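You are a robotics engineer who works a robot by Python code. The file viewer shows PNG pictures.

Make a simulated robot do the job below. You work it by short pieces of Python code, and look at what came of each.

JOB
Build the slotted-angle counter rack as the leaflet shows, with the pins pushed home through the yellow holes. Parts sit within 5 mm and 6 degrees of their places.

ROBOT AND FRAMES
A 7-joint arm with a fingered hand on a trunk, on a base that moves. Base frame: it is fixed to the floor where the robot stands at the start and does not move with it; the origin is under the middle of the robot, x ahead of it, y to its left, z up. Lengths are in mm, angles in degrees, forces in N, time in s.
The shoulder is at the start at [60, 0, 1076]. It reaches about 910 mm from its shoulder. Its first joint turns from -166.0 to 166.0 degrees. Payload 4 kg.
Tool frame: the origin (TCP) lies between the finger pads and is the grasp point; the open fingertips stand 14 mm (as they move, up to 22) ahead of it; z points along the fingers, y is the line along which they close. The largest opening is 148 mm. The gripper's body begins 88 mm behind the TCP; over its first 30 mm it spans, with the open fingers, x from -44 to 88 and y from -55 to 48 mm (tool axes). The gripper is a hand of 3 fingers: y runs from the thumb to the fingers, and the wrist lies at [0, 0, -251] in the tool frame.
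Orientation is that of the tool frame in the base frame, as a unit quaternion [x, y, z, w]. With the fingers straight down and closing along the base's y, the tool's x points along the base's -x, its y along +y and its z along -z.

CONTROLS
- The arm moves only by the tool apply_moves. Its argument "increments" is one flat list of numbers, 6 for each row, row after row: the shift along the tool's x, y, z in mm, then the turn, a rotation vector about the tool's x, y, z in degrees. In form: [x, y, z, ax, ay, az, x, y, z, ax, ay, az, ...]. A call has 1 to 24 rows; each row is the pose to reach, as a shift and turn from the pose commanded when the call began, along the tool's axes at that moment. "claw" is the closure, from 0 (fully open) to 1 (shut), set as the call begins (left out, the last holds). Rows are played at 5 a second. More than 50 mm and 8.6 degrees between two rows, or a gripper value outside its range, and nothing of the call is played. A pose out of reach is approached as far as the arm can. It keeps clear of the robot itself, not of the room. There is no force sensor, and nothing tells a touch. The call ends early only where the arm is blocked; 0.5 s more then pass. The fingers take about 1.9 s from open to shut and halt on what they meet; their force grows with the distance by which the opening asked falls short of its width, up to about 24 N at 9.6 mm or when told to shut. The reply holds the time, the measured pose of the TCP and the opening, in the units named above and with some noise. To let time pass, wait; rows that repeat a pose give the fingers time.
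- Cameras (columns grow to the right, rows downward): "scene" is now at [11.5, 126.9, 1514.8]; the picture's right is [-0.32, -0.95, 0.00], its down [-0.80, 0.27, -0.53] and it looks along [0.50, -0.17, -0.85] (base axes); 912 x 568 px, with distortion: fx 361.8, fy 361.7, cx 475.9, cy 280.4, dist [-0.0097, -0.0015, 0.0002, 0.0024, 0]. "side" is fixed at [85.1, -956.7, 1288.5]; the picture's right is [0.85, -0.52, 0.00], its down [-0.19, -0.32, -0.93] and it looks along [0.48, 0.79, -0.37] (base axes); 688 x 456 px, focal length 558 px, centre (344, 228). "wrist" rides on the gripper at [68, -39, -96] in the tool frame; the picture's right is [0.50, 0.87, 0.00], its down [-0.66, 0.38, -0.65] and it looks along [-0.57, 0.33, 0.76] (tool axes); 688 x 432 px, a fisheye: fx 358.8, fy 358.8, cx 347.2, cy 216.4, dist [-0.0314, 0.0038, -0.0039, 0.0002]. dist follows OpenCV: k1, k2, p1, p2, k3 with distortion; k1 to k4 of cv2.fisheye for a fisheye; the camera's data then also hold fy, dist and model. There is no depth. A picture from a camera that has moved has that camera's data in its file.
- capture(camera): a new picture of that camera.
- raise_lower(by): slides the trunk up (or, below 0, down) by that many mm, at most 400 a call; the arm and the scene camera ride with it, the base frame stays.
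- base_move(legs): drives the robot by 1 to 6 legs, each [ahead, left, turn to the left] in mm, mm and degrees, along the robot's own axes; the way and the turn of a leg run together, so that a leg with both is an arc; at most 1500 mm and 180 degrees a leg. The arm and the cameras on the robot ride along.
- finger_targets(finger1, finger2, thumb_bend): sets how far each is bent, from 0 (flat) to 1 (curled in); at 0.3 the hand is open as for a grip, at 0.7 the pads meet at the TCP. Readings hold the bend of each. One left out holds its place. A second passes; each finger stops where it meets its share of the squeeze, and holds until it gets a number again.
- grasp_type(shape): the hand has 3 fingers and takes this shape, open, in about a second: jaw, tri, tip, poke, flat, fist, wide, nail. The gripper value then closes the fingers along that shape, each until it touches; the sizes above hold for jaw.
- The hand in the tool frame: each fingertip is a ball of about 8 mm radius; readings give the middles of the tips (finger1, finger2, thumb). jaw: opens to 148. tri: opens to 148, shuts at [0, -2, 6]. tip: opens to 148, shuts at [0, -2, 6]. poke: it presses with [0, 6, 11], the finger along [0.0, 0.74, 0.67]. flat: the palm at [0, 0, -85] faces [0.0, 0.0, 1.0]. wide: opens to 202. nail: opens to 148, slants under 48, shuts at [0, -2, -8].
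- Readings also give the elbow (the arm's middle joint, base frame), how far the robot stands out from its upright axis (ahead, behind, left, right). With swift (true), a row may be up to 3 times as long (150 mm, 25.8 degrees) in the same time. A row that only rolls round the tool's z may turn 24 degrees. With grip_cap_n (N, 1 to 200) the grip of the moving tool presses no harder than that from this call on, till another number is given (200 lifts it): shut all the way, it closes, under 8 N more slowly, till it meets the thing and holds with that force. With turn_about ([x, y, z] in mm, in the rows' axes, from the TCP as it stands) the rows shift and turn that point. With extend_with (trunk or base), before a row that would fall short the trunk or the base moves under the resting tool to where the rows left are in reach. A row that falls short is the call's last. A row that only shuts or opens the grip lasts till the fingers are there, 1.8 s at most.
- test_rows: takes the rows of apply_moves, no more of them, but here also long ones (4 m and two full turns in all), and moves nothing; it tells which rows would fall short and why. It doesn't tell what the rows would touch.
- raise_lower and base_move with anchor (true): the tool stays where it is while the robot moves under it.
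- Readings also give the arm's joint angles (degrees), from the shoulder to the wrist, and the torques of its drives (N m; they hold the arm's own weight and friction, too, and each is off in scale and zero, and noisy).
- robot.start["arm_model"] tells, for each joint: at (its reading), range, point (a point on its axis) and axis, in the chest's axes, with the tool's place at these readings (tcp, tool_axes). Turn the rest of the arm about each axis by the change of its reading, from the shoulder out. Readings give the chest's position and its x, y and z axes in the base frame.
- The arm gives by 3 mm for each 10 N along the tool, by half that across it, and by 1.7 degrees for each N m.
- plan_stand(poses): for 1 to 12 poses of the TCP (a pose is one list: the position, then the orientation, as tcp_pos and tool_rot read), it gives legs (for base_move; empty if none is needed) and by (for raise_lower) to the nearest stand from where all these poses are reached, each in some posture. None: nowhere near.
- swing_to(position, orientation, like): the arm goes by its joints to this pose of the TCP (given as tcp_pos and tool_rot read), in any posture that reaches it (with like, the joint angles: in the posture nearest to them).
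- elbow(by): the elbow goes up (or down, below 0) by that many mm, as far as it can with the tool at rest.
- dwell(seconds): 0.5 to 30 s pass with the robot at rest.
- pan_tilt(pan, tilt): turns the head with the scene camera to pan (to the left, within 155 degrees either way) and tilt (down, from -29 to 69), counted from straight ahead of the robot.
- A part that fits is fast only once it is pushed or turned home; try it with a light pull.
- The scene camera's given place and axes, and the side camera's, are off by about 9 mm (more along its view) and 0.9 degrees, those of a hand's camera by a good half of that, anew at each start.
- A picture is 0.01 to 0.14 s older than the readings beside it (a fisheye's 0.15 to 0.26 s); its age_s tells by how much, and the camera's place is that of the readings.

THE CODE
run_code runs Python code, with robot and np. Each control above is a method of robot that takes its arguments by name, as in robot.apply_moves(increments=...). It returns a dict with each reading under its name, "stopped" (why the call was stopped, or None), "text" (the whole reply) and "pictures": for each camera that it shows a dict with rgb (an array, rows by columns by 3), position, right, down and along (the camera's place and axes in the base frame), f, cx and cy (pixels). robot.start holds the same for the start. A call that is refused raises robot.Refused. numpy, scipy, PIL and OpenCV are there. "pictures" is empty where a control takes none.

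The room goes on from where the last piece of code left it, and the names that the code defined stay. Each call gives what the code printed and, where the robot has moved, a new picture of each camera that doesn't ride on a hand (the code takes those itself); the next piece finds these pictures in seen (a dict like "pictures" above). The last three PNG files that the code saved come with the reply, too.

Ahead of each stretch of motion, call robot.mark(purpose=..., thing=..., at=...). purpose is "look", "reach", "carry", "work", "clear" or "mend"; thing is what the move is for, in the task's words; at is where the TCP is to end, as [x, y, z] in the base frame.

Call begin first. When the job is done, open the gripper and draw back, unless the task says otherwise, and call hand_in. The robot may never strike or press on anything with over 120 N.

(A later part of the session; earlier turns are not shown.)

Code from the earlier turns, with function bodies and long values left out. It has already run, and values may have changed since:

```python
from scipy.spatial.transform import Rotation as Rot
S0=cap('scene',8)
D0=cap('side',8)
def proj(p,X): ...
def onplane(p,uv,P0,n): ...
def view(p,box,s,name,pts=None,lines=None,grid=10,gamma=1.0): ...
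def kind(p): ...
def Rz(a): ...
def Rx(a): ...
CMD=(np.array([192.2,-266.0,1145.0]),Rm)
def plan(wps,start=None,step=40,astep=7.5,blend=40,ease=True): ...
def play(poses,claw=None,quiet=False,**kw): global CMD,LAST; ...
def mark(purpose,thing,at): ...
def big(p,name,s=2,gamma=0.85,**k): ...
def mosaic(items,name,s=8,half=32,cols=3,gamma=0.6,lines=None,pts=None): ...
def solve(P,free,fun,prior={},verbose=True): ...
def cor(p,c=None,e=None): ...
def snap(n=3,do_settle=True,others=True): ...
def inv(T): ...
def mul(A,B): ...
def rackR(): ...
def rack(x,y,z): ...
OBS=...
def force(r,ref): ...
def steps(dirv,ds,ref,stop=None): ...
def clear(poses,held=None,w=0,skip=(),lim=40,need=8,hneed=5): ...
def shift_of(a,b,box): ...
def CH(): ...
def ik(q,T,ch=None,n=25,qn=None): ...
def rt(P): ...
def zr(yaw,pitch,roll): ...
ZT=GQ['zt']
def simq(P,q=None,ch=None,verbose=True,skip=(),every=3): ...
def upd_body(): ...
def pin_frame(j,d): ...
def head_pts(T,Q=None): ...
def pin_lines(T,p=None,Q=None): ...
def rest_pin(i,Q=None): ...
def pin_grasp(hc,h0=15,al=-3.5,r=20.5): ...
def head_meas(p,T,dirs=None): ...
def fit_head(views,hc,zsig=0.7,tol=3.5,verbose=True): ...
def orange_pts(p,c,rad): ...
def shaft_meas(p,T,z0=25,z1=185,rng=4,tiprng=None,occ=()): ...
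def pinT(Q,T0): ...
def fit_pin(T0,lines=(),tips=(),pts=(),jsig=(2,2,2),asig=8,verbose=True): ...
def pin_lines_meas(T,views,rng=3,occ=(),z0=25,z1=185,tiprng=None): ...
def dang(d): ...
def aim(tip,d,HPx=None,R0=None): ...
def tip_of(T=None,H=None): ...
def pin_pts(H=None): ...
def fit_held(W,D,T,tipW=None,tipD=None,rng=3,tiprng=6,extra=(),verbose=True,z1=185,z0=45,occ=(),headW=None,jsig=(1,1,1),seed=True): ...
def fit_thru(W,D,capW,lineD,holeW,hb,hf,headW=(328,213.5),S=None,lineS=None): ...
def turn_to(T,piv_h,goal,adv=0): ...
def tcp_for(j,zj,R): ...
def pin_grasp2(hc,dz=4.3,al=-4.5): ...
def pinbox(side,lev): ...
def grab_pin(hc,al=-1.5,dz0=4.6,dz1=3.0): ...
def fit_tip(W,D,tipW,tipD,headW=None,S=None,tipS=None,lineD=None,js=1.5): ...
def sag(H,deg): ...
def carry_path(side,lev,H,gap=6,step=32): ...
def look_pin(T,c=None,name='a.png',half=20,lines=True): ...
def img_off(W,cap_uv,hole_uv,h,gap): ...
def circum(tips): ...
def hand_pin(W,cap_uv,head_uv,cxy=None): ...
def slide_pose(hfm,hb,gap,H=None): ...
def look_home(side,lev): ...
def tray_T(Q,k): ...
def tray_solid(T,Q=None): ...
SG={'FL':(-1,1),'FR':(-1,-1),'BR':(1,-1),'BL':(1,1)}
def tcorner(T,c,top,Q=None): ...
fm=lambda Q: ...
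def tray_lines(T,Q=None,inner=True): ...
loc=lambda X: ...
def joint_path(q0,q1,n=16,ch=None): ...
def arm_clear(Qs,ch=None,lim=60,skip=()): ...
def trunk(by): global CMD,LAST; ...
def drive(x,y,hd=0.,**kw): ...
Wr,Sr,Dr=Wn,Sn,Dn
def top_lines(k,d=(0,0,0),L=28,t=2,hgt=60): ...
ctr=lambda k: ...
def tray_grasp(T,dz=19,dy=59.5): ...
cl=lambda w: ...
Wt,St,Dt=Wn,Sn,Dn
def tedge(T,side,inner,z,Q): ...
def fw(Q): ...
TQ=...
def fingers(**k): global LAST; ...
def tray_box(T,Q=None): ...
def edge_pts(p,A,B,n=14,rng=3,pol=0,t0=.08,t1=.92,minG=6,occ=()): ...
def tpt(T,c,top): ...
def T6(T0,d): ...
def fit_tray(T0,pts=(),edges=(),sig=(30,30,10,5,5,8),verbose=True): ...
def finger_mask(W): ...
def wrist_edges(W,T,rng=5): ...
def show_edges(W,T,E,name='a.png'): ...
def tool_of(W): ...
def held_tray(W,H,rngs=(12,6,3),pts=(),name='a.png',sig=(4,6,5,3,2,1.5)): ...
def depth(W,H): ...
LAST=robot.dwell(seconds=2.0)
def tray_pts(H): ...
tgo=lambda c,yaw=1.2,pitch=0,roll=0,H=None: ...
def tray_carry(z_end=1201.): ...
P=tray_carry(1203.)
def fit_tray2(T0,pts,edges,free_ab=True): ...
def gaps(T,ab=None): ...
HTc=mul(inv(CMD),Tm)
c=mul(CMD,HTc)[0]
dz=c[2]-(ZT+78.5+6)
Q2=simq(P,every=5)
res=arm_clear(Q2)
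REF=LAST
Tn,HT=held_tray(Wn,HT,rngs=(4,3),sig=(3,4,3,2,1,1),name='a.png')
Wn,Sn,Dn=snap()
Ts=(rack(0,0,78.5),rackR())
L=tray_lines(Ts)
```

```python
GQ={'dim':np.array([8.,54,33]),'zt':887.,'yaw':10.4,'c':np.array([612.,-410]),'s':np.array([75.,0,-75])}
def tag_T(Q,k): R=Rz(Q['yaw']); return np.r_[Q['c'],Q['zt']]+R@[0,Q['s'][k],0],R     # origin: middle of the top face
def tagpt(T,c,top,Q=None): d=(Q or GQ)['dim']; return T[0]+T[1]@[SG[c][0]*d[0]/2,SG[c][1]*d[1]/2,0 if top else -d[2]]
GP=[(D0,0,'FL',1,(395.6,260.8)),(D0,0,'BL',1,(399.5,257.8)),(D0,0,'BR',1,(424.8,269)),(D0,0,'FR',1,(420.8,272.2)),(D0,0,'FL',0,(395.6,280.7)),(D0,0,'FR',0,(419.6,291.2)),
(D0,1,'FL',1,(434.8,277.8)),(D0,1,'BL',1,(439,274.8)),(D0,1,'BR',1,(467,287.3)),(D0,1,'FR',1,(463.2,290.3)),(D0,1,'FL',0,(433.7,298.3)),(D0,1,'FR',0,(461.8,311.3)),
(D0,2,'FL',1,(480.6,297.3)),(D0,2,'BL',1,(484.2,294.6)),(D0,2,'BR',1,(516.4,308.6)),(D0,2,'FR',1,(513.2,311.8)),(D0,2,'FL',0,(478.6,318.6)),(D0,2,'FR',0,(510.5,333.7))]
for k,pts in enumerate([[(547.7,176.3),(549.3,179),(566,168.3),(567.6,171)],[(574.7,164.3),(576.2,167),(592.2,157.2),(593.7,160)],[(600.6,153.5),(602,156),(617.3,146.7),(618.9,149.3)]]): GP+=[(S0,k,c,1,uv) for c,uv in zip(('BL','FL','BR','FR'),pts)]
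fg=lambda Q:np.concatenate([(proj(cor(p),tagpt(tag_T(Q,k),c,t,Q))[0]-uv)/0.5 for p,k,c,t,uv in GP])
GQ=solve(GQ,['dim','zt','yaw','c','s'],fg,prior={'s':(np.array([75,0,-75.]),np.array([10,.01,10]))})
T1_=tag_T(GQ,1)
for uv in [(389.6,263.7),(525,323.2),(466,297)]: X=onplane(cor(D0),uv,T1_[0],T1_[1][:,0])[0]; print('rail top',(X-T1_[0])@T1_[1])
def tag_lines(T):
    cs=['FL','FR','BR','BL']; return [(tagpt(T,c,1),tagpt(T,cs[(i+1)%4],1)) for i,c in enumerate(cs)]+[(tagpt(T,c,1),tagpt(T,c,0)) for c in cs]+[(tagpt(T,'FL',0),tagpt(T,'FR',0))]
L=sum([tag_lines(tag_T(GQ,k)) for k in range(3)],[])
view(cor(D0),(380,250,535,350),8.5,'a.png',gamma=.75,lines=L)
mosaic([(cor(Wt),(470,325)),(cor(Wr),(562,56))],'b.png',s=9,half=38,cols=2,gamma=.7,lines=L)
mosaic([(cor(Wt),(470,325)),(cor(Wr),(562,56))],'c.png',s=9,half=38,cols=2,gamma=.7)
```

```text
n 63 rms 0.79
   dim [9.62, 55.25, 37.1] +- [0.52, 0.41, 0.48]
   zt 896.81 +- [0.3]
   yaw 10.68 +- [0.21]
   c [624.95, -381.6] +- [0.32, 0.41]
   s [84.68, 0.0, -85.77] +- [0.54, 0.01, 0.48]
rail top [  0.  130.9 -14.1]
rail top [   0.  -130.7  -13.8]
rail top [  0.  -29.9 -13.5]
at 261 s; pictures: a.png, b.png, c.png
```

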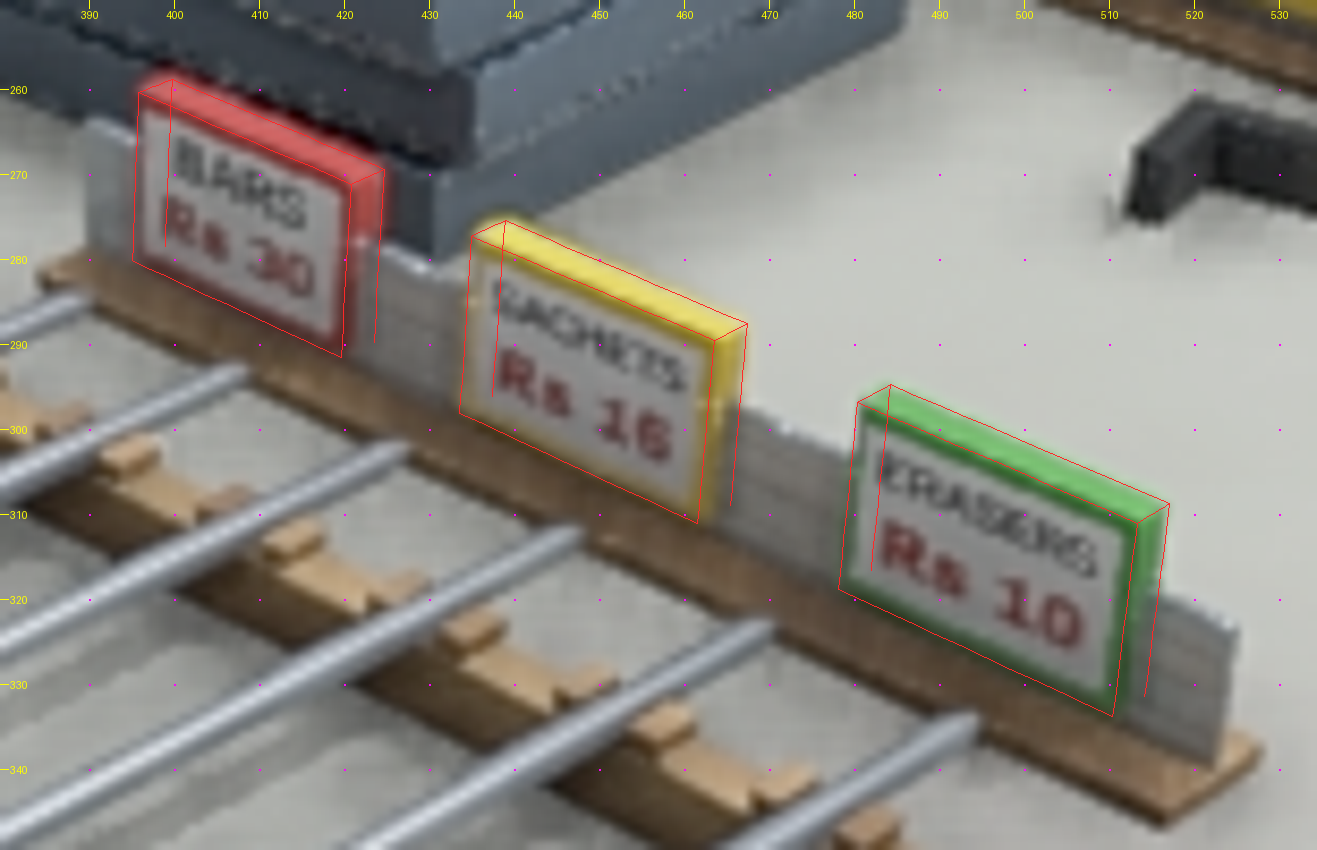

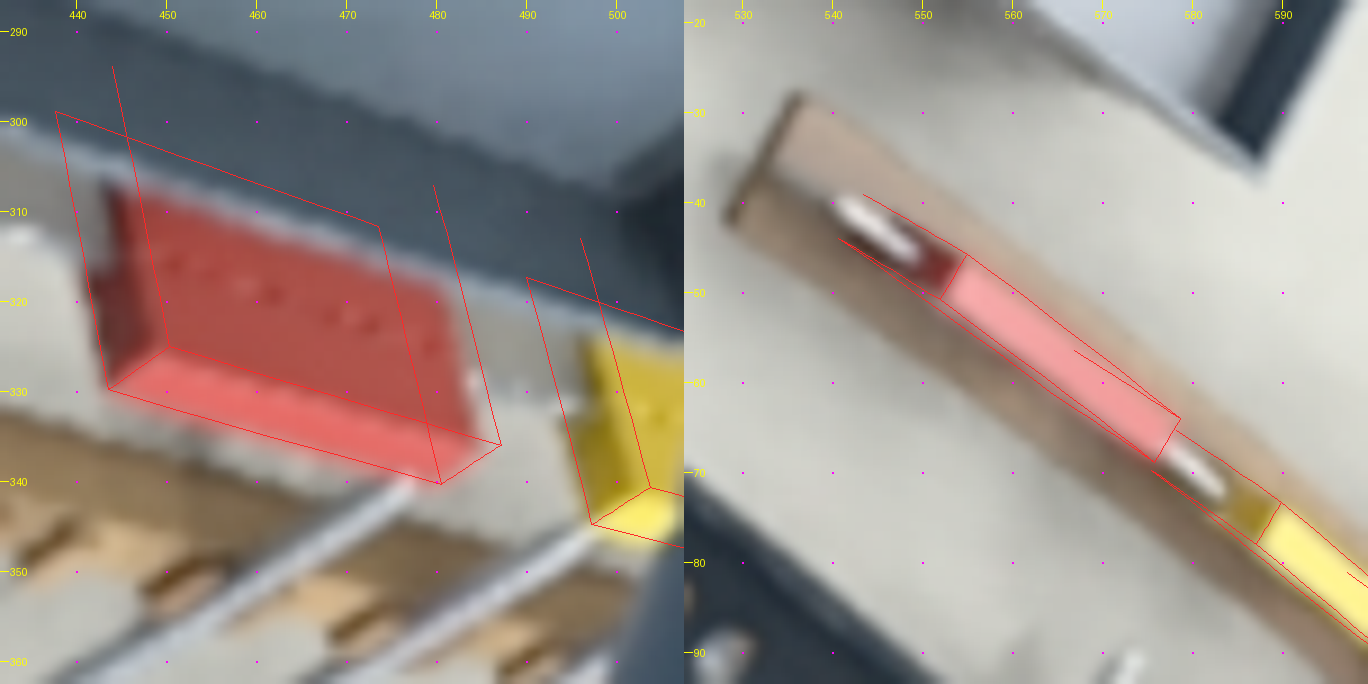

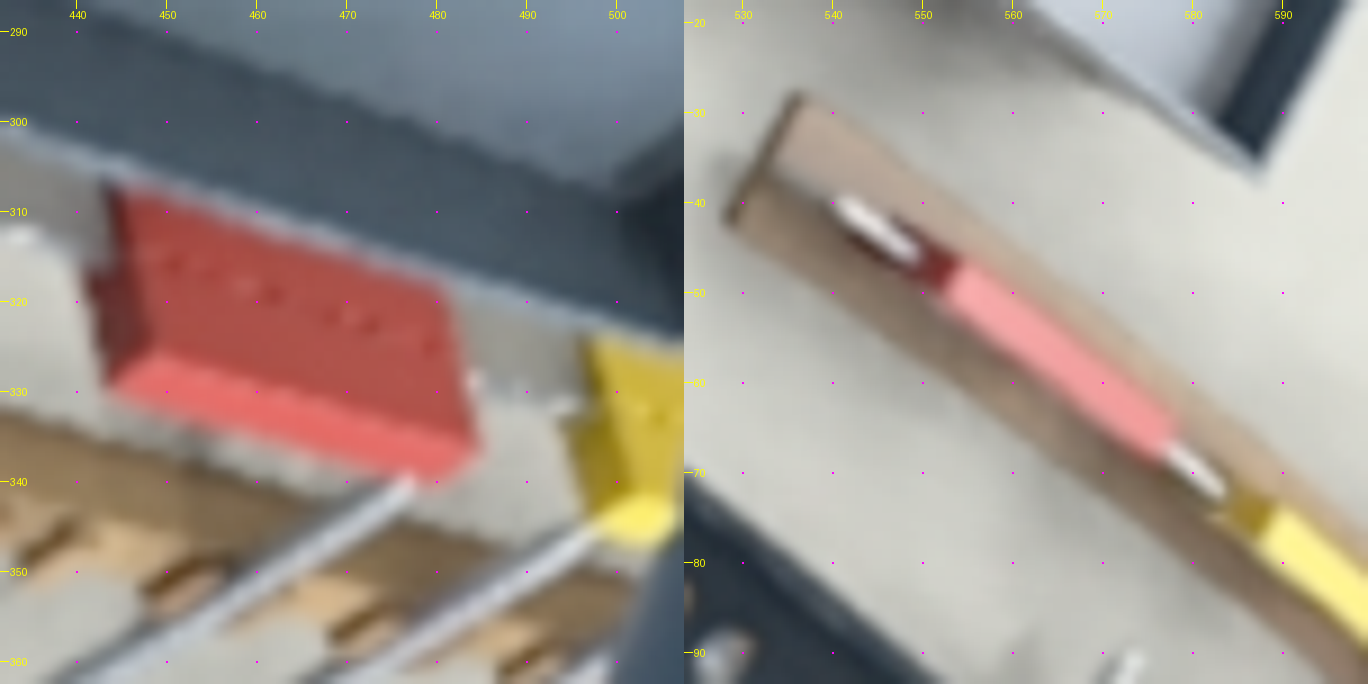

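```python
GQ['dim'][0]=8.4; GQ['c']=GQ['c']+[-0.5,0]
OBS['tags']=(np.r_[GQ['c'],873.],Rz(10.6),np.array([12,135,24.]))
OBS['trays']=(np.array([710,-120.5,871.7]),Rz(14),np.array([90,159,21.7]))
OBS['tray0']=(rack(0,0,78.5+10.8),rackR(),np.array([86,156.3,10.8]))
def tag_grasp(T,tilt,dz=-9):
    "pinch across the tag, thumb in front; tilt>0 puts the wrist to the right"
    R=T[1]@Rx(tilt)@zr(0,0,90); return T[0]+T[1]@[0,0,dz]-R@np.array([0,-2.,6]),R
for tilt in (0,12,18,24):
    g=tag_grasp(tag_T(GQ,0),tilt); hov=(g[0]+[0,0,36],g[1])
    piv=CMD[0]+CMD[1]@[0,43,5]; Rl=zr(1.2,0,180); rel=(piv-Rl@[0,43,5]+[0,0,1.5],Rl)
    P=[rel]+plan([(rel[0]+[0,-10,70],Rl,35),(np.array([520,-60,1075.]),zr(3,0,160),60),(np.array([665,-110,1090.]),Rx(tilt*.3)@zr(6,0,125),70),(np.array([655,-270,1050.]),Rx(tilt*.9)@zr(10,0,95),60),hov],start=rel,step=45,astep=8)
    print('tilt',tilt); 
    try: clear(P[2:],w=60,need=15)
    except AssertionError: pass
    Q2=simq(P+[g],verbose=False); arm_clear(Q2); print(np.round(Q2[-1]),Q2[:,3].min())
    Tg=(rack(-85,0,78.5+21.6+14),rackR()); gp=tag_grasp(Tg,tilt); qq,e=ik([-3,20,0,130,0,30,10],gp); print('place',np.round(qq),e); arm_clear([qq])
```

```text
tilt 0
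17 rows; clearances {('postBL', 'hand'): (29, 0.0, 4), ('postBR', 'hand'): (5, 16.0, 4), ('trays', 'hand'): (32, 16.0, 5), ('tags', 'hand'): (19, 16.0, 5), ('pins', 'hand'): (37, 16.0, 15)}
forearm clearance {'postBR': (16, 19), 'postFR': (46, 19)} max q4 123
arm clearance {'postBR': (16, 19), 'postFR': (44, 19)}
[ 30.  56.  12.  72. -12.  53. -26.] 54.92300853394707
place [ -2.  10.   2. 140.  -1.  30.   4.] 0.00022909685036988565
arm clearance {}
tilt 12
17 rows; clearances {('postBL', 'hand'): (29, 0.0, 4), ('postBR', 'hand'): (26, 14.5, 4), ('tags', 'hand'): (12, 16.0, 10), ('trays', 'hand'): (36, 16.0, 10), ('pins', 'hand'): (37, 16.0, 15)}
forearm clearance {'postFR': (33, 19)} max q4 123
arm clearance {'postFR': (25, 19), 'postBR': (51, 19)}
[ 35.  62.  16.  60.  -5.  65. -35.] 48.96396762610353
place [ 18.  12.  12. 140.  19.  31. -23.] 6.550371153746553e-05
arm clearance {'postFR': (40, 0)}
tilt 18
17 rows; clearances {('postBL', 'hand'): (29, 0.0, 4), ('postBR', 'hand'): (37, 14.0, 4), ('tags', 'hand'): (9, 16.0, 10), ('trays', 'hand'): (34, 16.0, 10), ('pins', 'hand'): (37, 16.0, 15)}
forearm clearance {'postFR': (17, 19)} max q4 123
arm clearance {'postFR': (9, 19)}
[ 36.  67.  17.  53.  -1.  73. -38.] 44.682976223704124
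place [ 26.  13.  15. 139.  26.  34. -35.] 3.3570277314784145e-05
arm clearance {'postFR': (14, 0)}
tilt 24
17 rows; clearances {('postBL', 'hand'): (29, 0.0, 4), ('tags', 'hand'): (7, 16.0, 10), ('trays', 'hand'): (32, 16.0, 10), ('pins', 'hand'): (37, 16.0, 15)}
forearm clearance {'postFR': (3, 19)} max q4 123
arm clearance {'postFR': (-5, 19)}
[ 37.  72.  18.  44.   2.  81. -40.] 38.64736587215196
place [ 32.  16.  17. 139.  31.  37. -43.] 0.0006151628235268794
arm clearance {'postFR': (-11, 0)}
at 261 s; pictures: none, as the robot has not moved
```

```python
tilt=10; TG=tag_T(GQ,0)
g=tag_grasp(TG,tilt); hov=(g[0]-g[1][:,2]*38,g[1])
P=[rel]+plan([(rel[0]+[0,-10,70],Rl,35),(np.array([520,-60,1075.]),zr(3,0,160),60),(np.array([670,-110,1090.]),Rx(tilt*.3)@zr(6,0,125),70),(np.array([660,-285,1050.]),Rx(tilt*.9)@zr(10,0,95),60),hov],start=rel,step=45,astep=8)
clear(P[2:],w=60,need=12); clear(P[:4],w=148,need=5,skip=('tray0','pin0L','pin0R'))
Q2=simq(P+[g],every=2); arm_clear(Q2)
Q3=[ik(q,T_,n=40,qn=q*[1,1,0,1,1,1,1])[0] for q,T_ in zip(Q2,P+[g])]; print(np.round(Q3[-1])); arm_clear(Q3); rt(P)
```

```text
17 rows; clearances {('postBL', 'hand'): (29, 0.0, 4), ('postBR', 'hand'): (30, 16.0, 4), ('tags', 'hand'): (15, 16.0, 10), ('trays', 'hand'): (38, 16.0, 5), ('pins', 'hand'): (38, 16.0, 15)}
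4 rows; clearances {('postBL', 'hand'): (19, 0.0, 4)}
0 [-11  23   0 123   0  34 100] err 0.0 elbow [ 238.  -47. 1447.]
2 [ -9  15   0 120   0  45  96] err 0.0 elbow [ 200.  -58. 1465.]
4 [ -3  17   1 107   0  56  77] err 0.0 elbow [ 213.  -70. 1460.]
6 [ 2 25  3 92  0 63 58] err 0.0 elbow [ 251.  -82. 1441.]
8 [ 6 35  5 75 -1 71 41] err 0.0 elbow [ 298.  -97. 1406.]
10 [11 44  8 59 -2 78 23] err 0.0 elbow [ 333. -122. 1368.]
12 [19 49 12 51 -3 80  1] err 0.0 elbow [ 344. -162. 1341.]
14 [ 28  56  14  45  -4  83 -21] err 0.0 elbow [ 347. -207. 1309.]
16 [ 33  57  15  56  -5  73 -31] err 0.0 elbow [ 338. -232. 1302.]
18 [ 34  59  15  61  -5  68 -34] err 0.0 elbow [ 336. -241. 1296.]
19 [ 34  61  15  63  -6  63 -33] err 0.0 elbow [ 343. -243. 1282.]
forearm clearance {'postBR': (46, 19), 'postFR': (35, 19)} max q4 123
arm clearance {'postFR': (30, 19), 'postBR': (46, 19)}
[ 31.  61.   9.  63.   0.  63. -36.]
arm clearance {'postFR': (29, 19), 'postBR': (39, 19)}
every row is in reach
at 263 s; pictures: scene, side
```

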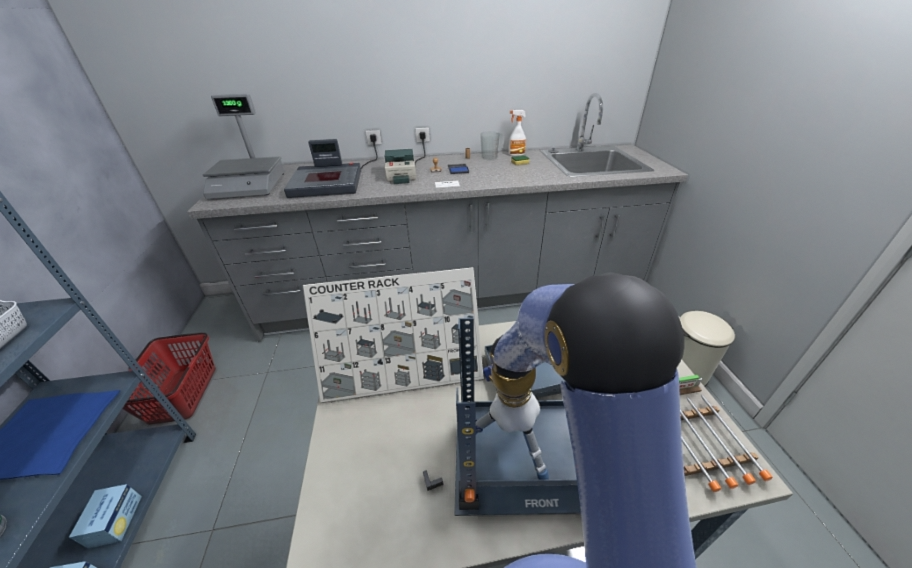

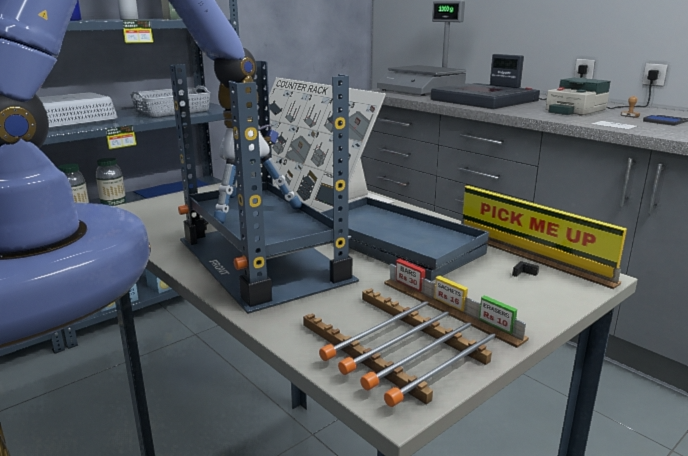

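```python
mark('clear','tray',rel[0]+[0,-10,70]); play([rel,(rel[0]+[0,0,1],rel[1])],claw=cl(144))
assert np.linalg.norm(LAST['fingertips'][0][:2])<84.5
mark('reach','red tag',g[0]); play(P[1:],claw=cl(34))
Wn,Sn,Dn=snap(); print(Wn['tips'],LAST['joint angles'])
L=tag_lines(TG); big(cor(Wn),'a.png',s=2,lines=L)
view(cor(Dn),(165,165,465,305),4.5,'b.png',gamma=.75,lines=L+tray_lines(Ts))
```

```text
t 264.1 stopped None tcp [445.4  -8.4 949.7] err [-1.  -1.1 -0.1] rot err [-0.1  0.1  0.1] w 142.5 
  q [-10.7, 22.6, -0.3, 123.0, 0.3, 34.5, 99.3] tq [0.11, -11.03, -0.19, -4.47, 0.03, -0.04, -0.05] 
  tips [[61.3, 35.5, 8.7], [-61.3, 35.7, 8.9], [0.2, -78.1, 6.7]] elbow [241.8, -45.3, 1448.3] chest [17.8, -78.9, 1149.7]
t 268.2 stopped None tcp [ 612.4 -306.6  930.7] err [ 0.3 -1.1 -0.4] rot err [-0.  -0.3 -0.2] w 34.3 
  q [34.8, 58.5, 15.8, 60.9, -5.7, 67.4, -33.5] tq [-0.75, -19.73, 1.17, -6.04, 0.09, 0.17, 0.03] 
  tips [[21.9, 12.1, 5.1], [-20.5, 11.9, 5.9], [0.3, -24.7, 5.9]] elbow [335.4, -240.6, 1295.0] chest [17.8, -78.9, 1149.4]
snap: cam-cmd [-1.3 -2.2 -0.1] read-cmd [ 0.2 -1.2 -0.9] rot [-0.11, -0.26, -0.15]
[[ 21.9  12.1   5.1]
 [-20.5  11.9   5.9]
 [  0.3 -24.7   5.9]] [34.8, 58.5, 15.8, 61.0, -5.7, 67.3, -33.4]
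at 269 s; pictures: scene, side, a.png, b.png
```

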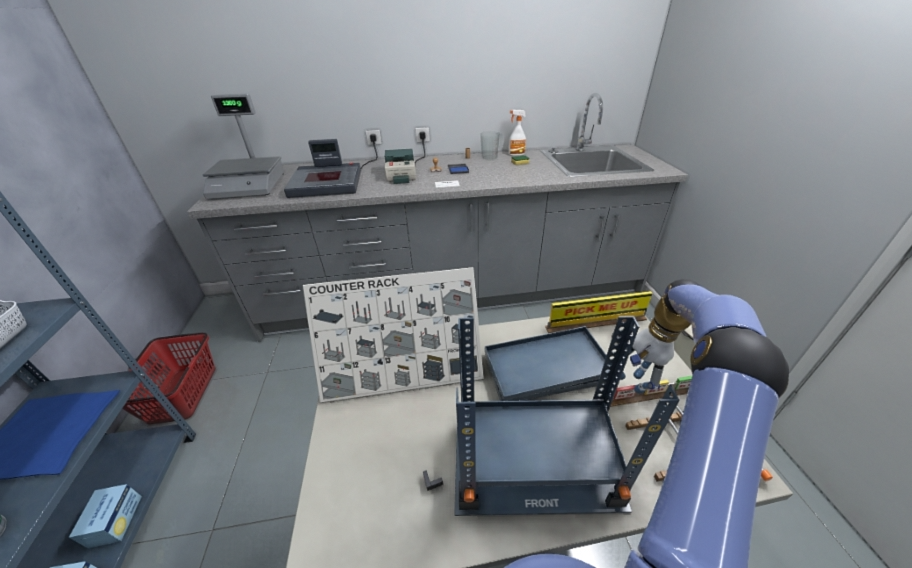

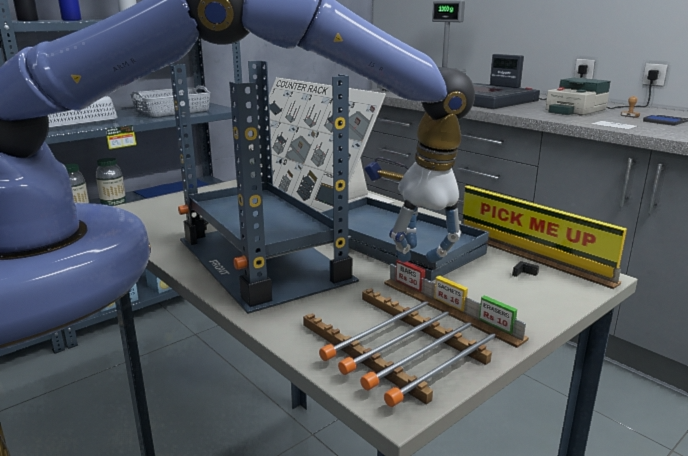

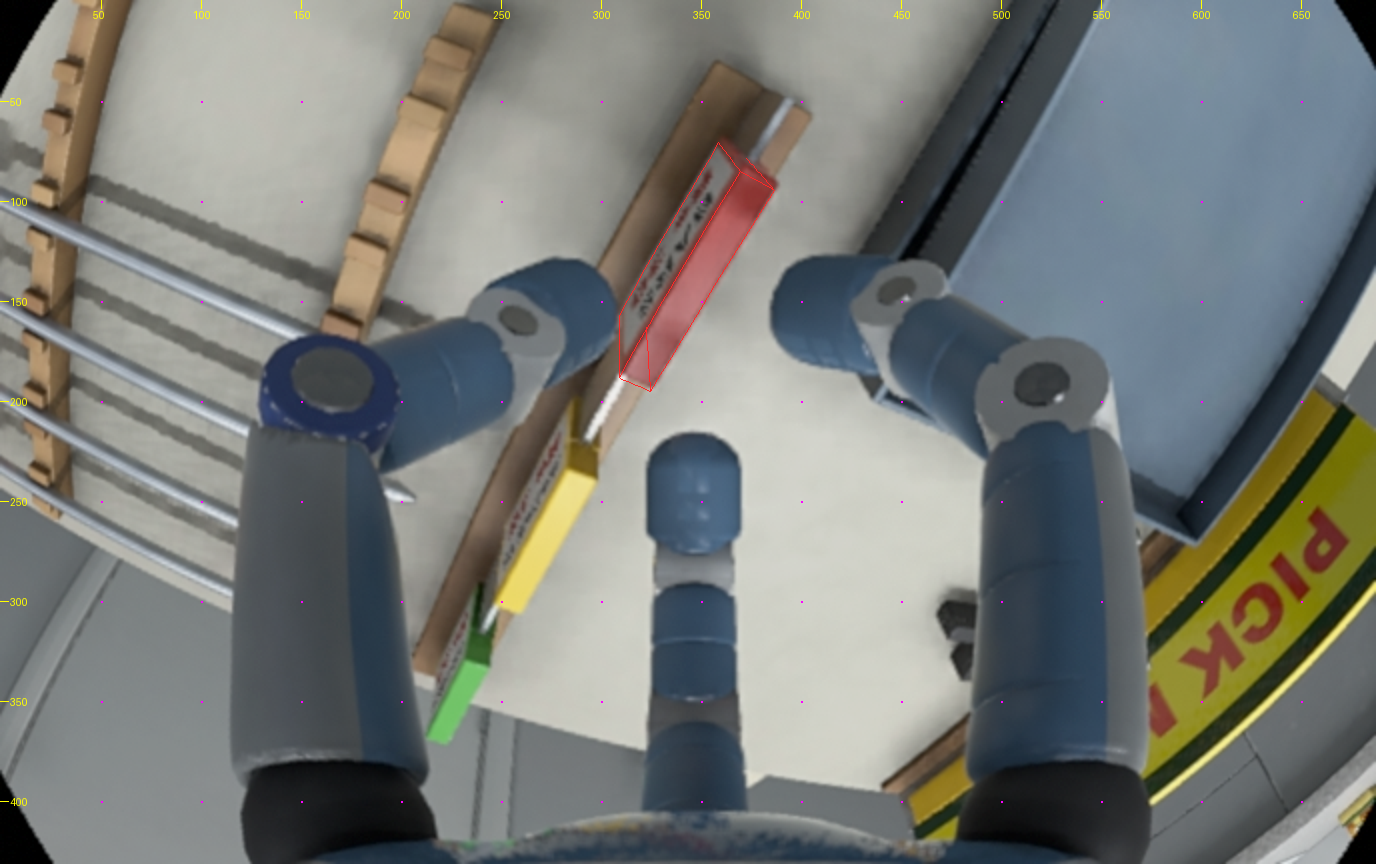

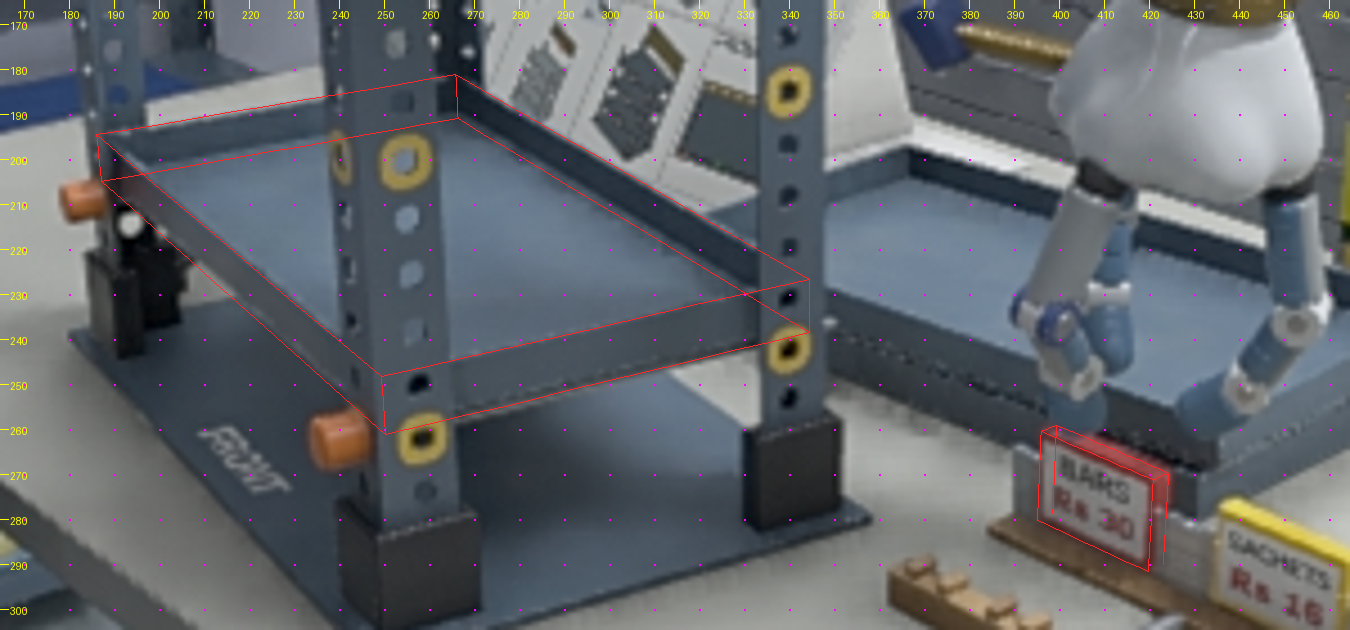

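```python
Wg=Wn
mosaic([(cor(Wn),(372,80)),(cor(Wn),(318,185)),(cor(Wn),(288,222))],'a.png',s=9,half=26,cols=3,gamma=.7)
mosaic([(cor(Wn),(372,80)),(cor(Wn),(318,185)),(cor(Wn),(288,222))],'b.png',s=9,half=26,cols=3,gamma=.7,lines=L+tag_lines(tag_T(GQ,1)))
```

```text
at 269 s; pictures: a.png, b.png
```

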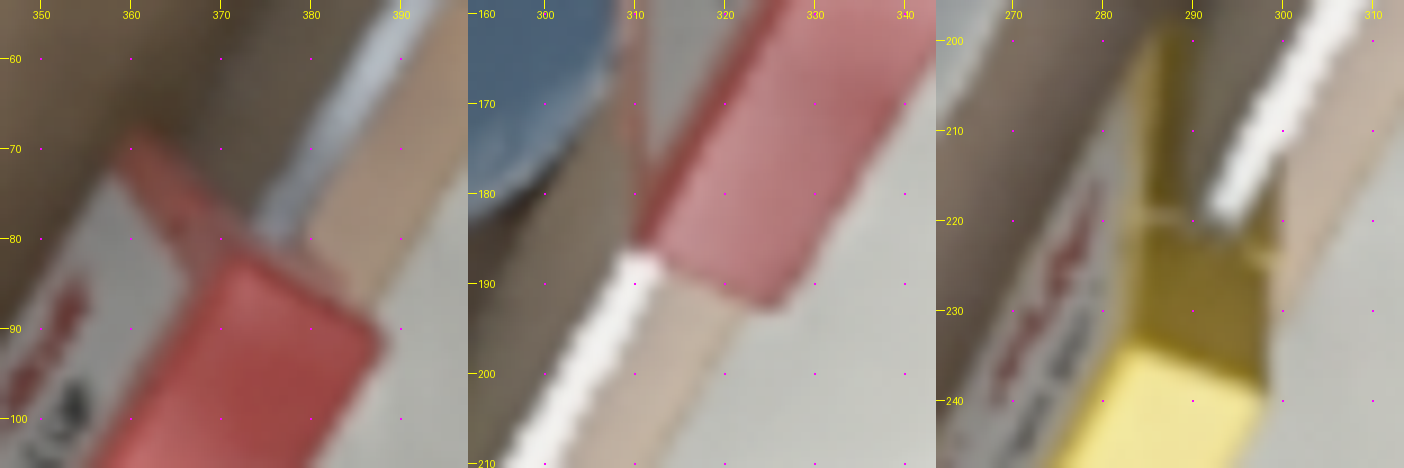

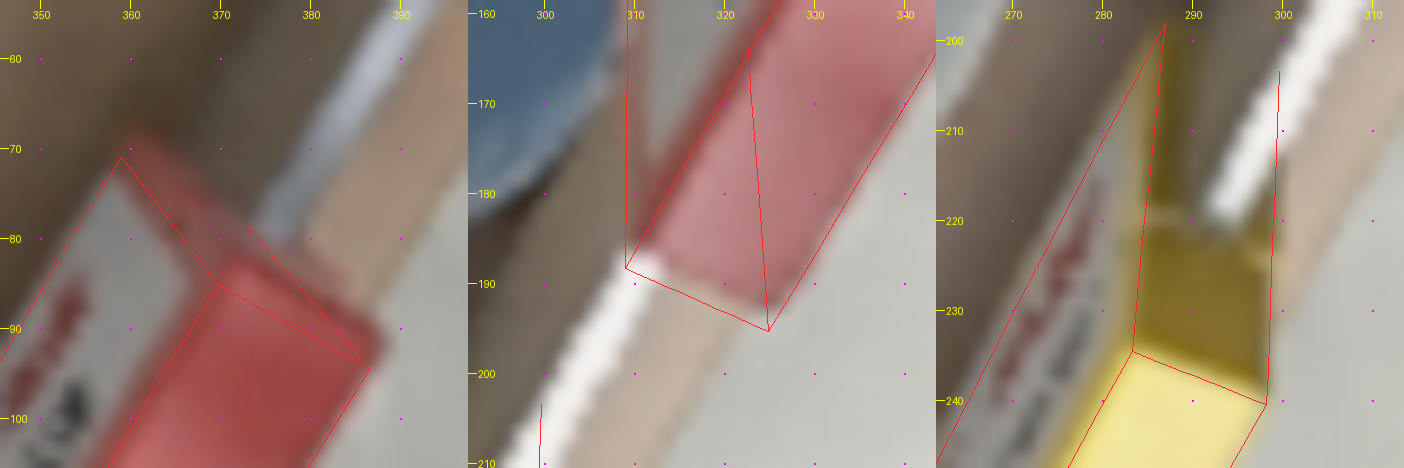

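```python
def tag_grasp(T,tilt,dz=-8.5):
    R=T[1]@Rx(tilt)@zr(0,0,90); return T[0]+T[1]@[0,0,dz]-R@np.array([0,-3.,5.5]),R
TG=(TG[0]+TG[1]@[0,1.3,0],TG[1]); g=tag_grasp(TG,tilt); g=(g[0]-[-0.3,-0.9,-0.3],g[1])
mark('reach','red tag',g[0]); r=play(plan([g],step=16),quiet=True); REF=r
r=play([g],claw=1,grip_cap_n=16); print(force(r,REF))
HG=mul(inv((np.array(r['tcp_pos'])*.5+CMD[0]*.5,CMD[1])),TG); print(HG[0])
mark('carry','red tag',rack(-85,0,110)); F=steps([0,0,1],[6],REF)
r=play(plan([(CMD[0]+[0,0,30],CMD[1])],step=14))
Wn,Sn,Dn=snap(); print(Wn['tips'])
Tq=mul(tool_of(Wn),HG); L=tag_lines(Tq)
view(cor(Wn),(250,70,450,270),5,'a.png',gamma=.7,lines=L); view(cor(Dn),(380,215,480,315),10,'b.png',gamma=.75,lines=L)
print('stand',shift_of(Dr,Dn,(470,290,530,350)))
```

```text
t 271.3 stopped None tcp [ 612.5 -298.4  893.7] err [ 0.6 -1.8 -0.3] rot err [ 0.  -0.2 -0.2] w 11.3 
  q [34.0, 61.2, 15.4, 62.7, -5.9, 63.0, -33.0] tq [-0.12, -18.58, 1.01, -5.3, 0.01, 0.55, 0.0] 
  tips [[12.3, 7.6, 5.6], [-9.2, 6.3, 7.0], [-0.6, -16.8, 5.6]] elbow [342.5, -243.5, 1283.1] chest [18.1, -79.0, 1149.4]
[ 1.7 -0.4  0.6]
[ 1.6 -3.6 -2.7]
cmd 6.0 moved 5.3 F [ 1.1 -0.1  0. ] t 272.0
t 273.2 stopped None tcp [ 610.6 -297.3  929.5] err [-1.3 -0.7 -0.5] rot err [ 0.  -0.2 -0.2] w 10.0 
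  q [34.2, 57.6, 15.7, 62.9, -5.4, 66.3, -32.7] tq [-0.14, -19.4, 1.45, -6.17, 0.12, 0.22, -0.05] 
  tips [[7.0, 5.7, 4.5], [-4.2, 5.4, 4.4], [0.0, -14.7, 4.9]] elbow [334.0, -238.7, 1302.4] chest [17.9, -78.9, 1149.4]
snap: cam-cmd [-1.3 -1.6  1.3] read-cmd [-1.4 -0.8 -0.5] rot [-0.08, -0.22, -0.13]
[[  7.2   5.9   4.6]
 [ -4.2   5.4   4.4]
 [  0.  -14.7   4.9]]
stand [-0.029999999329447746, -0.0]
at 274 s; pictures: scene, side, a.png, b.png
```

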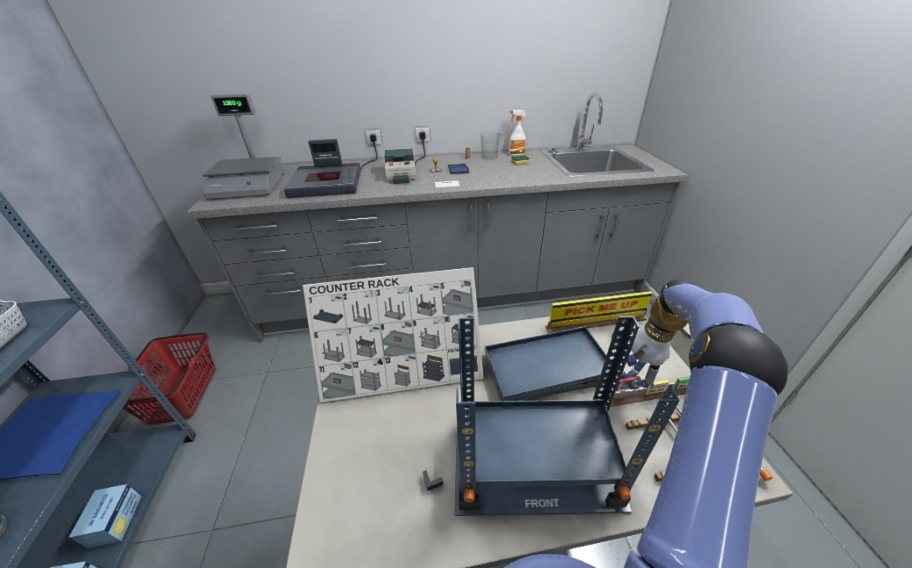

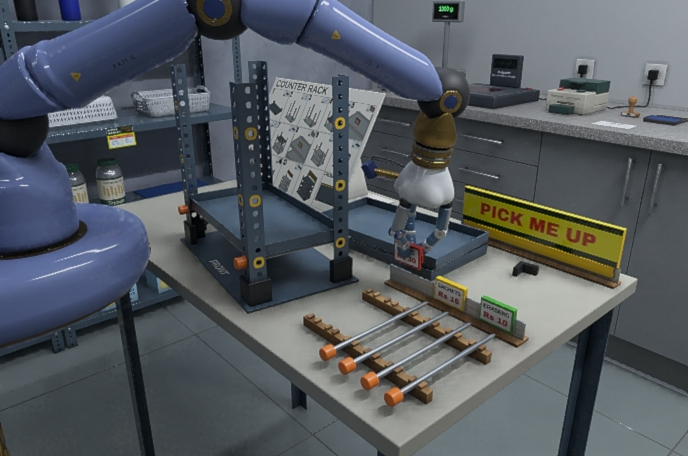

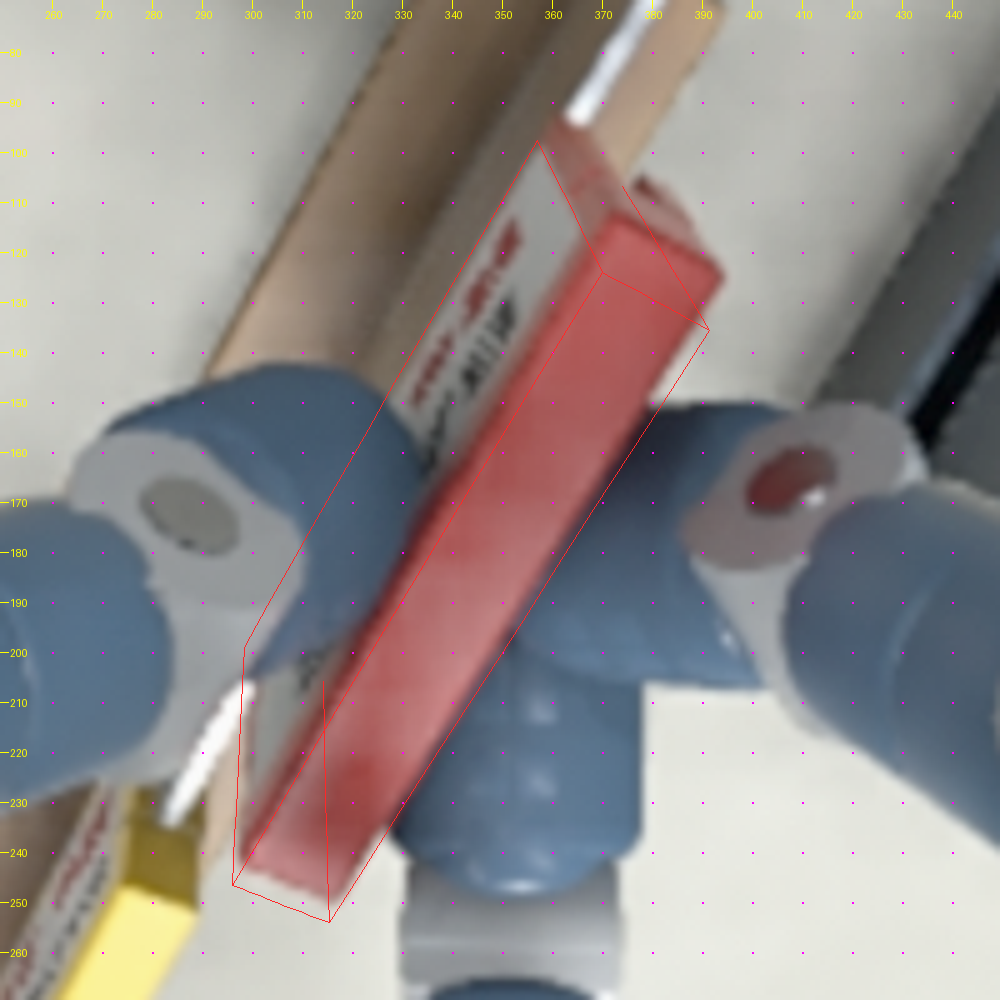

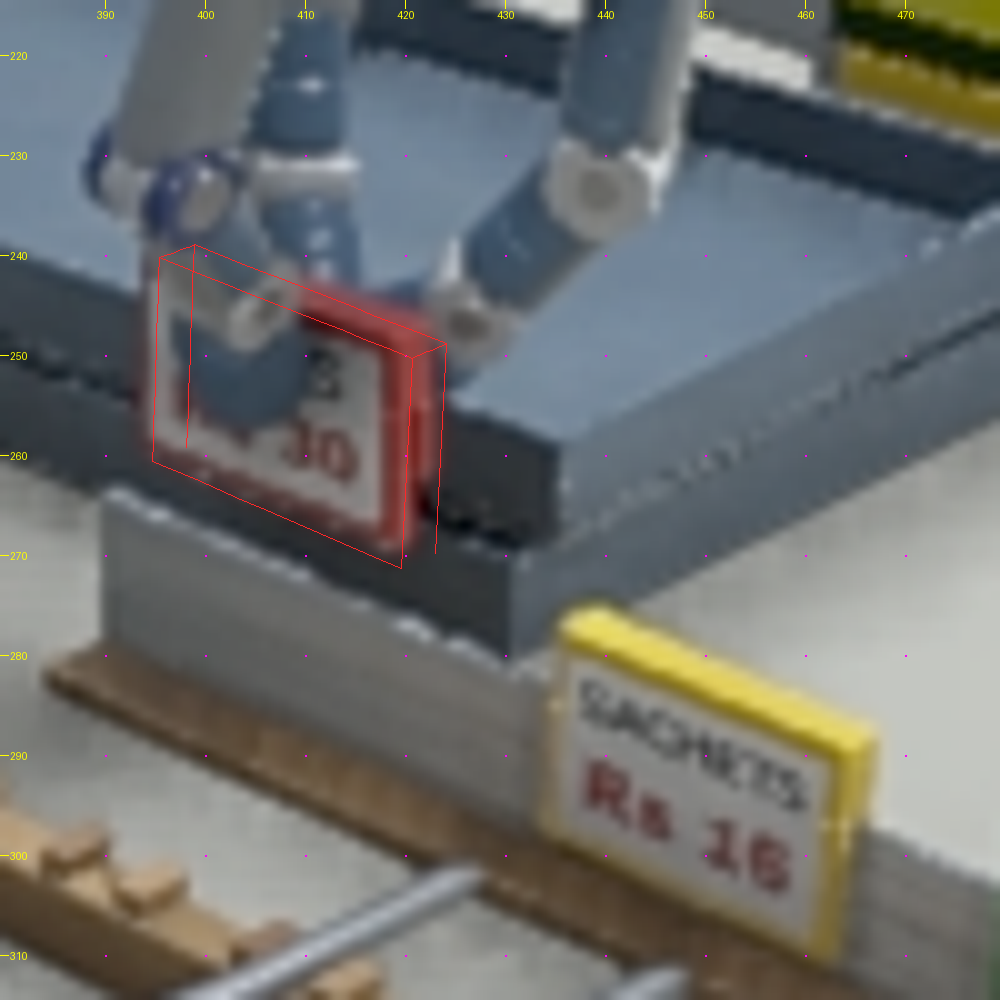

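```python
def fit_tag(T0,pts,sig=(3,3,3,6,6,6),wsig=0.7):
    Q={'d':np.zeros(6),'_w':np.zeros(3)}
    def f(Q):
        T=T6(T0,Q['d']); return np.concatenate([(proj(cor(p),tagpt(T,c,t)+(Q['_w'] if kind(p)=='wrist' else 0))[0]-uv)/(0.9 if kind(p)=='wrist' else 0.5) for p,c,t,uv in pts])
    Q=solve(Q,['d','_w'],f,prior={'d':(0,np.array(sig,float)),'_w':(0,wsig)}); T=T6(T0,Q['d']); print('  res',np.round(f(Q),1).tolist(),'wrist shift',Q['_w'])
    print('  top',T[0],'yaw,pitch,roll',np.round(Rot.from_matrix(T[1]).as_euler('ZYX',degrees=True),2).tolist()); return T,(T[0]+Q['_w'],T[1])
Tq,Tw=fit_tag(Tq,[(Wn,'FL',1,(371.5,111.5)),(Wn,'BL',1,(394.7,124.5)),(Wn,'FR',1,(297.8,241.5)),(Wn,'BR',1,(316.5,250)),(Wn,'FL',0,(358.5,97)),(Dn,'FR',1,(418.5,249)),(Dn,'BR',1,(422.5,246.7)),(Dn,'FR',0,(419,269.3)),(Dn,'FL',0,(393.8,259.8))])
HG=mul(inv(tool_of(Wn)),Tw); print(HG[0]); L=tag_lines(Tw)
view(cor(Wn),(250,70,450,270),5,'a.png',gamma=.7,lines=L)
```

```text
n 27 rms 0.75
   d [-1.12, 3.64, 1.19, -2.89, -2.09, 0.22] +- [0.59, 0.52, 0.54, 0.71, 0.73, 0.42]
  res [0.6, 0.8, -1.1, -0.3, -0.7, 0.4, 0.6, 0.1, 0.6, -3.6, 0.2, -1.2, -0.8, 0.2, -0.0, 0.4, 0.5, 1.2] wrist shift [-0.2  0.1 -0.3]
  top [ 605.8 -293.4  934.3] yaw,pitch,roll [10.87, -2.23, -2.98]
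[ 5.4 -4.9 -3. ]
at 274 s; pictures: a.png
```

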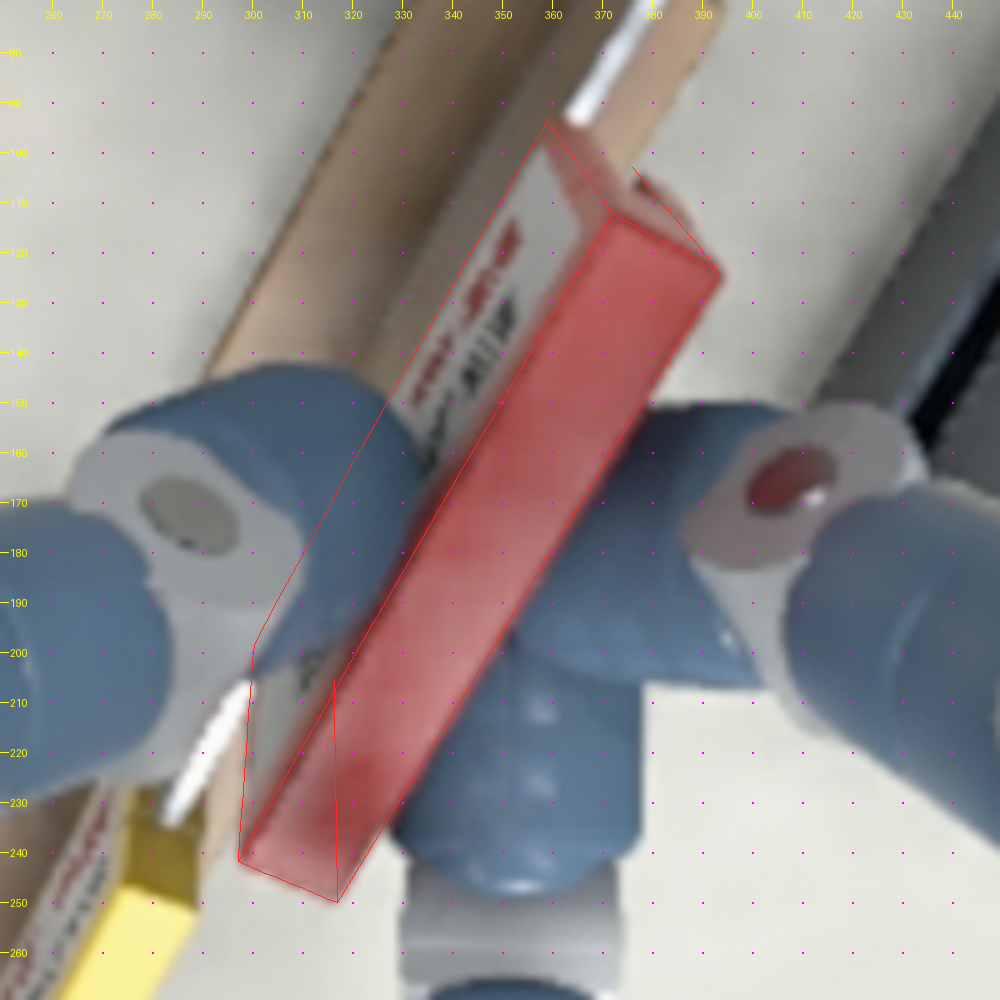

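```python
def tag_goal(lev,dz=0,dx=0): return (rack(-84.8+dx,0,78.5+100*lev+21.6+14+dz),rackR())
G=mul(tag_goal(0,26,-0.5),inv(HG)); print(G[0])
tagp=np.array([(x,y,z) for x in(-4,4) for y in(-27,27) for z in(0,-37)])@HG[1].T+HG[0]
P=plan([(np.array([655,-285,1045.]),Rx(10)@zr(10,0,92),60),(np.array([668,-110,1080.]),Rx(6)@zr(5,0,90),70),(np.array([500,-52,1050.]),Rx(8)@zr(1.2,0,90),60),(G[0]+[0,0,22],G[1],18),G],step=45,astep=8)
clear(P,held=tagp,w=10,need=12,hneed=1); Q2=simq(P,every=3); res=arm_clear(Q2); assert all(v[0]>15 for v in res.values()); rt(P)
mark('carry','red tag',mul(tag_goal(0),inv(HG))[0]); play(P)
Wn,Sn,Dn=snap(); REF=LAST; print(Wn['tips'])
Tq=mul(tool_of(Wn),HG); L=tag_lines(Tq)+[tuple(tedge(Ts,'F',i,'top',TQ)) for i in(0,1)]
view(cor(Wn),(230,20,470,320),4,'a.png',gamma=.7,lines=L); view(cor(Dn),(180,170,260,250),12,'b.png',gamma=.75,lines=L);  view(cor(Sn),(500,440,590,510),12,'c.png',gamma=.75,lines=L)
```

```text
[365.7 -62.4 986. ]
16 rows; clearances {('tags', 'hand'): (36, 0.0, 10), ('tags', 'held'): (18, 0.0), ('postBR', 'hand'): (24, 0.0, 4), ('tray0', 'held'): (3, 15.0), ('tray0', 'hand'): (18, 15.0, 10)}
0 [ 33  57  16  60  -5  69 -32] err 0.0 elbow [ 336. -235. 1303.]
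3 [ 27  54  16  48  -4  82 -23] err 0.0 elbow [ 345. -198. 1321.]
6 [16 44 16 61 -5 76 -8] err 0.0 elbow [ 330. -139. 1367.]
9 [17 25 18 97  0 59 -2] err 0.0 elbow [ 248. -118. 1440.]
12 [ 23  11  21 124   9  48 -10] err 0.0 elbow [ 174. -105. 1473.]
15 [ 27   9  20 137  15  39 -19] err 0.0 elbow [ 163. -107. 1476.]
forearm clearance {'postFR': (40, 15)} max q4 137
arm clearance {'postBR': (58, 0), 'postFR': (40, 15)}
every row is in reach
t 277.3 stopped None tcp [363.6 -62.9 985.3] err [-2.1 -0.5 -0.7] rot err [ 0.1  0.2 -0. ] w 10.3 
  q [27.1, 9.5, 20.2, 136.9, 14.8, 39.0, -19.2] tq [-0.87, -7.2, 0.19, -4.85, 0.03, 0.24, 0.01] 
  tips [[7.8, 4.5, 4.7], [-5.2, 3.8, 5.7], [0.0, -14.7, 4.9]] elbow [161.8, -105.9, 1479.0] chest [16.9, -78.2, 1151.2]
snap: cam-cmd [-1.6 -0.6  0.2] read-cmd [-1.8 -0.3 -0.3] rot [-0.01, 0.13, -0.14]
[[  6.8   5.1   5. ]
 [ -5.2   3.8   5.7]
 [  0.  -14.7   4.9]]
at 278 s; pictures: scene, side, a.png, b.png, c.png
```

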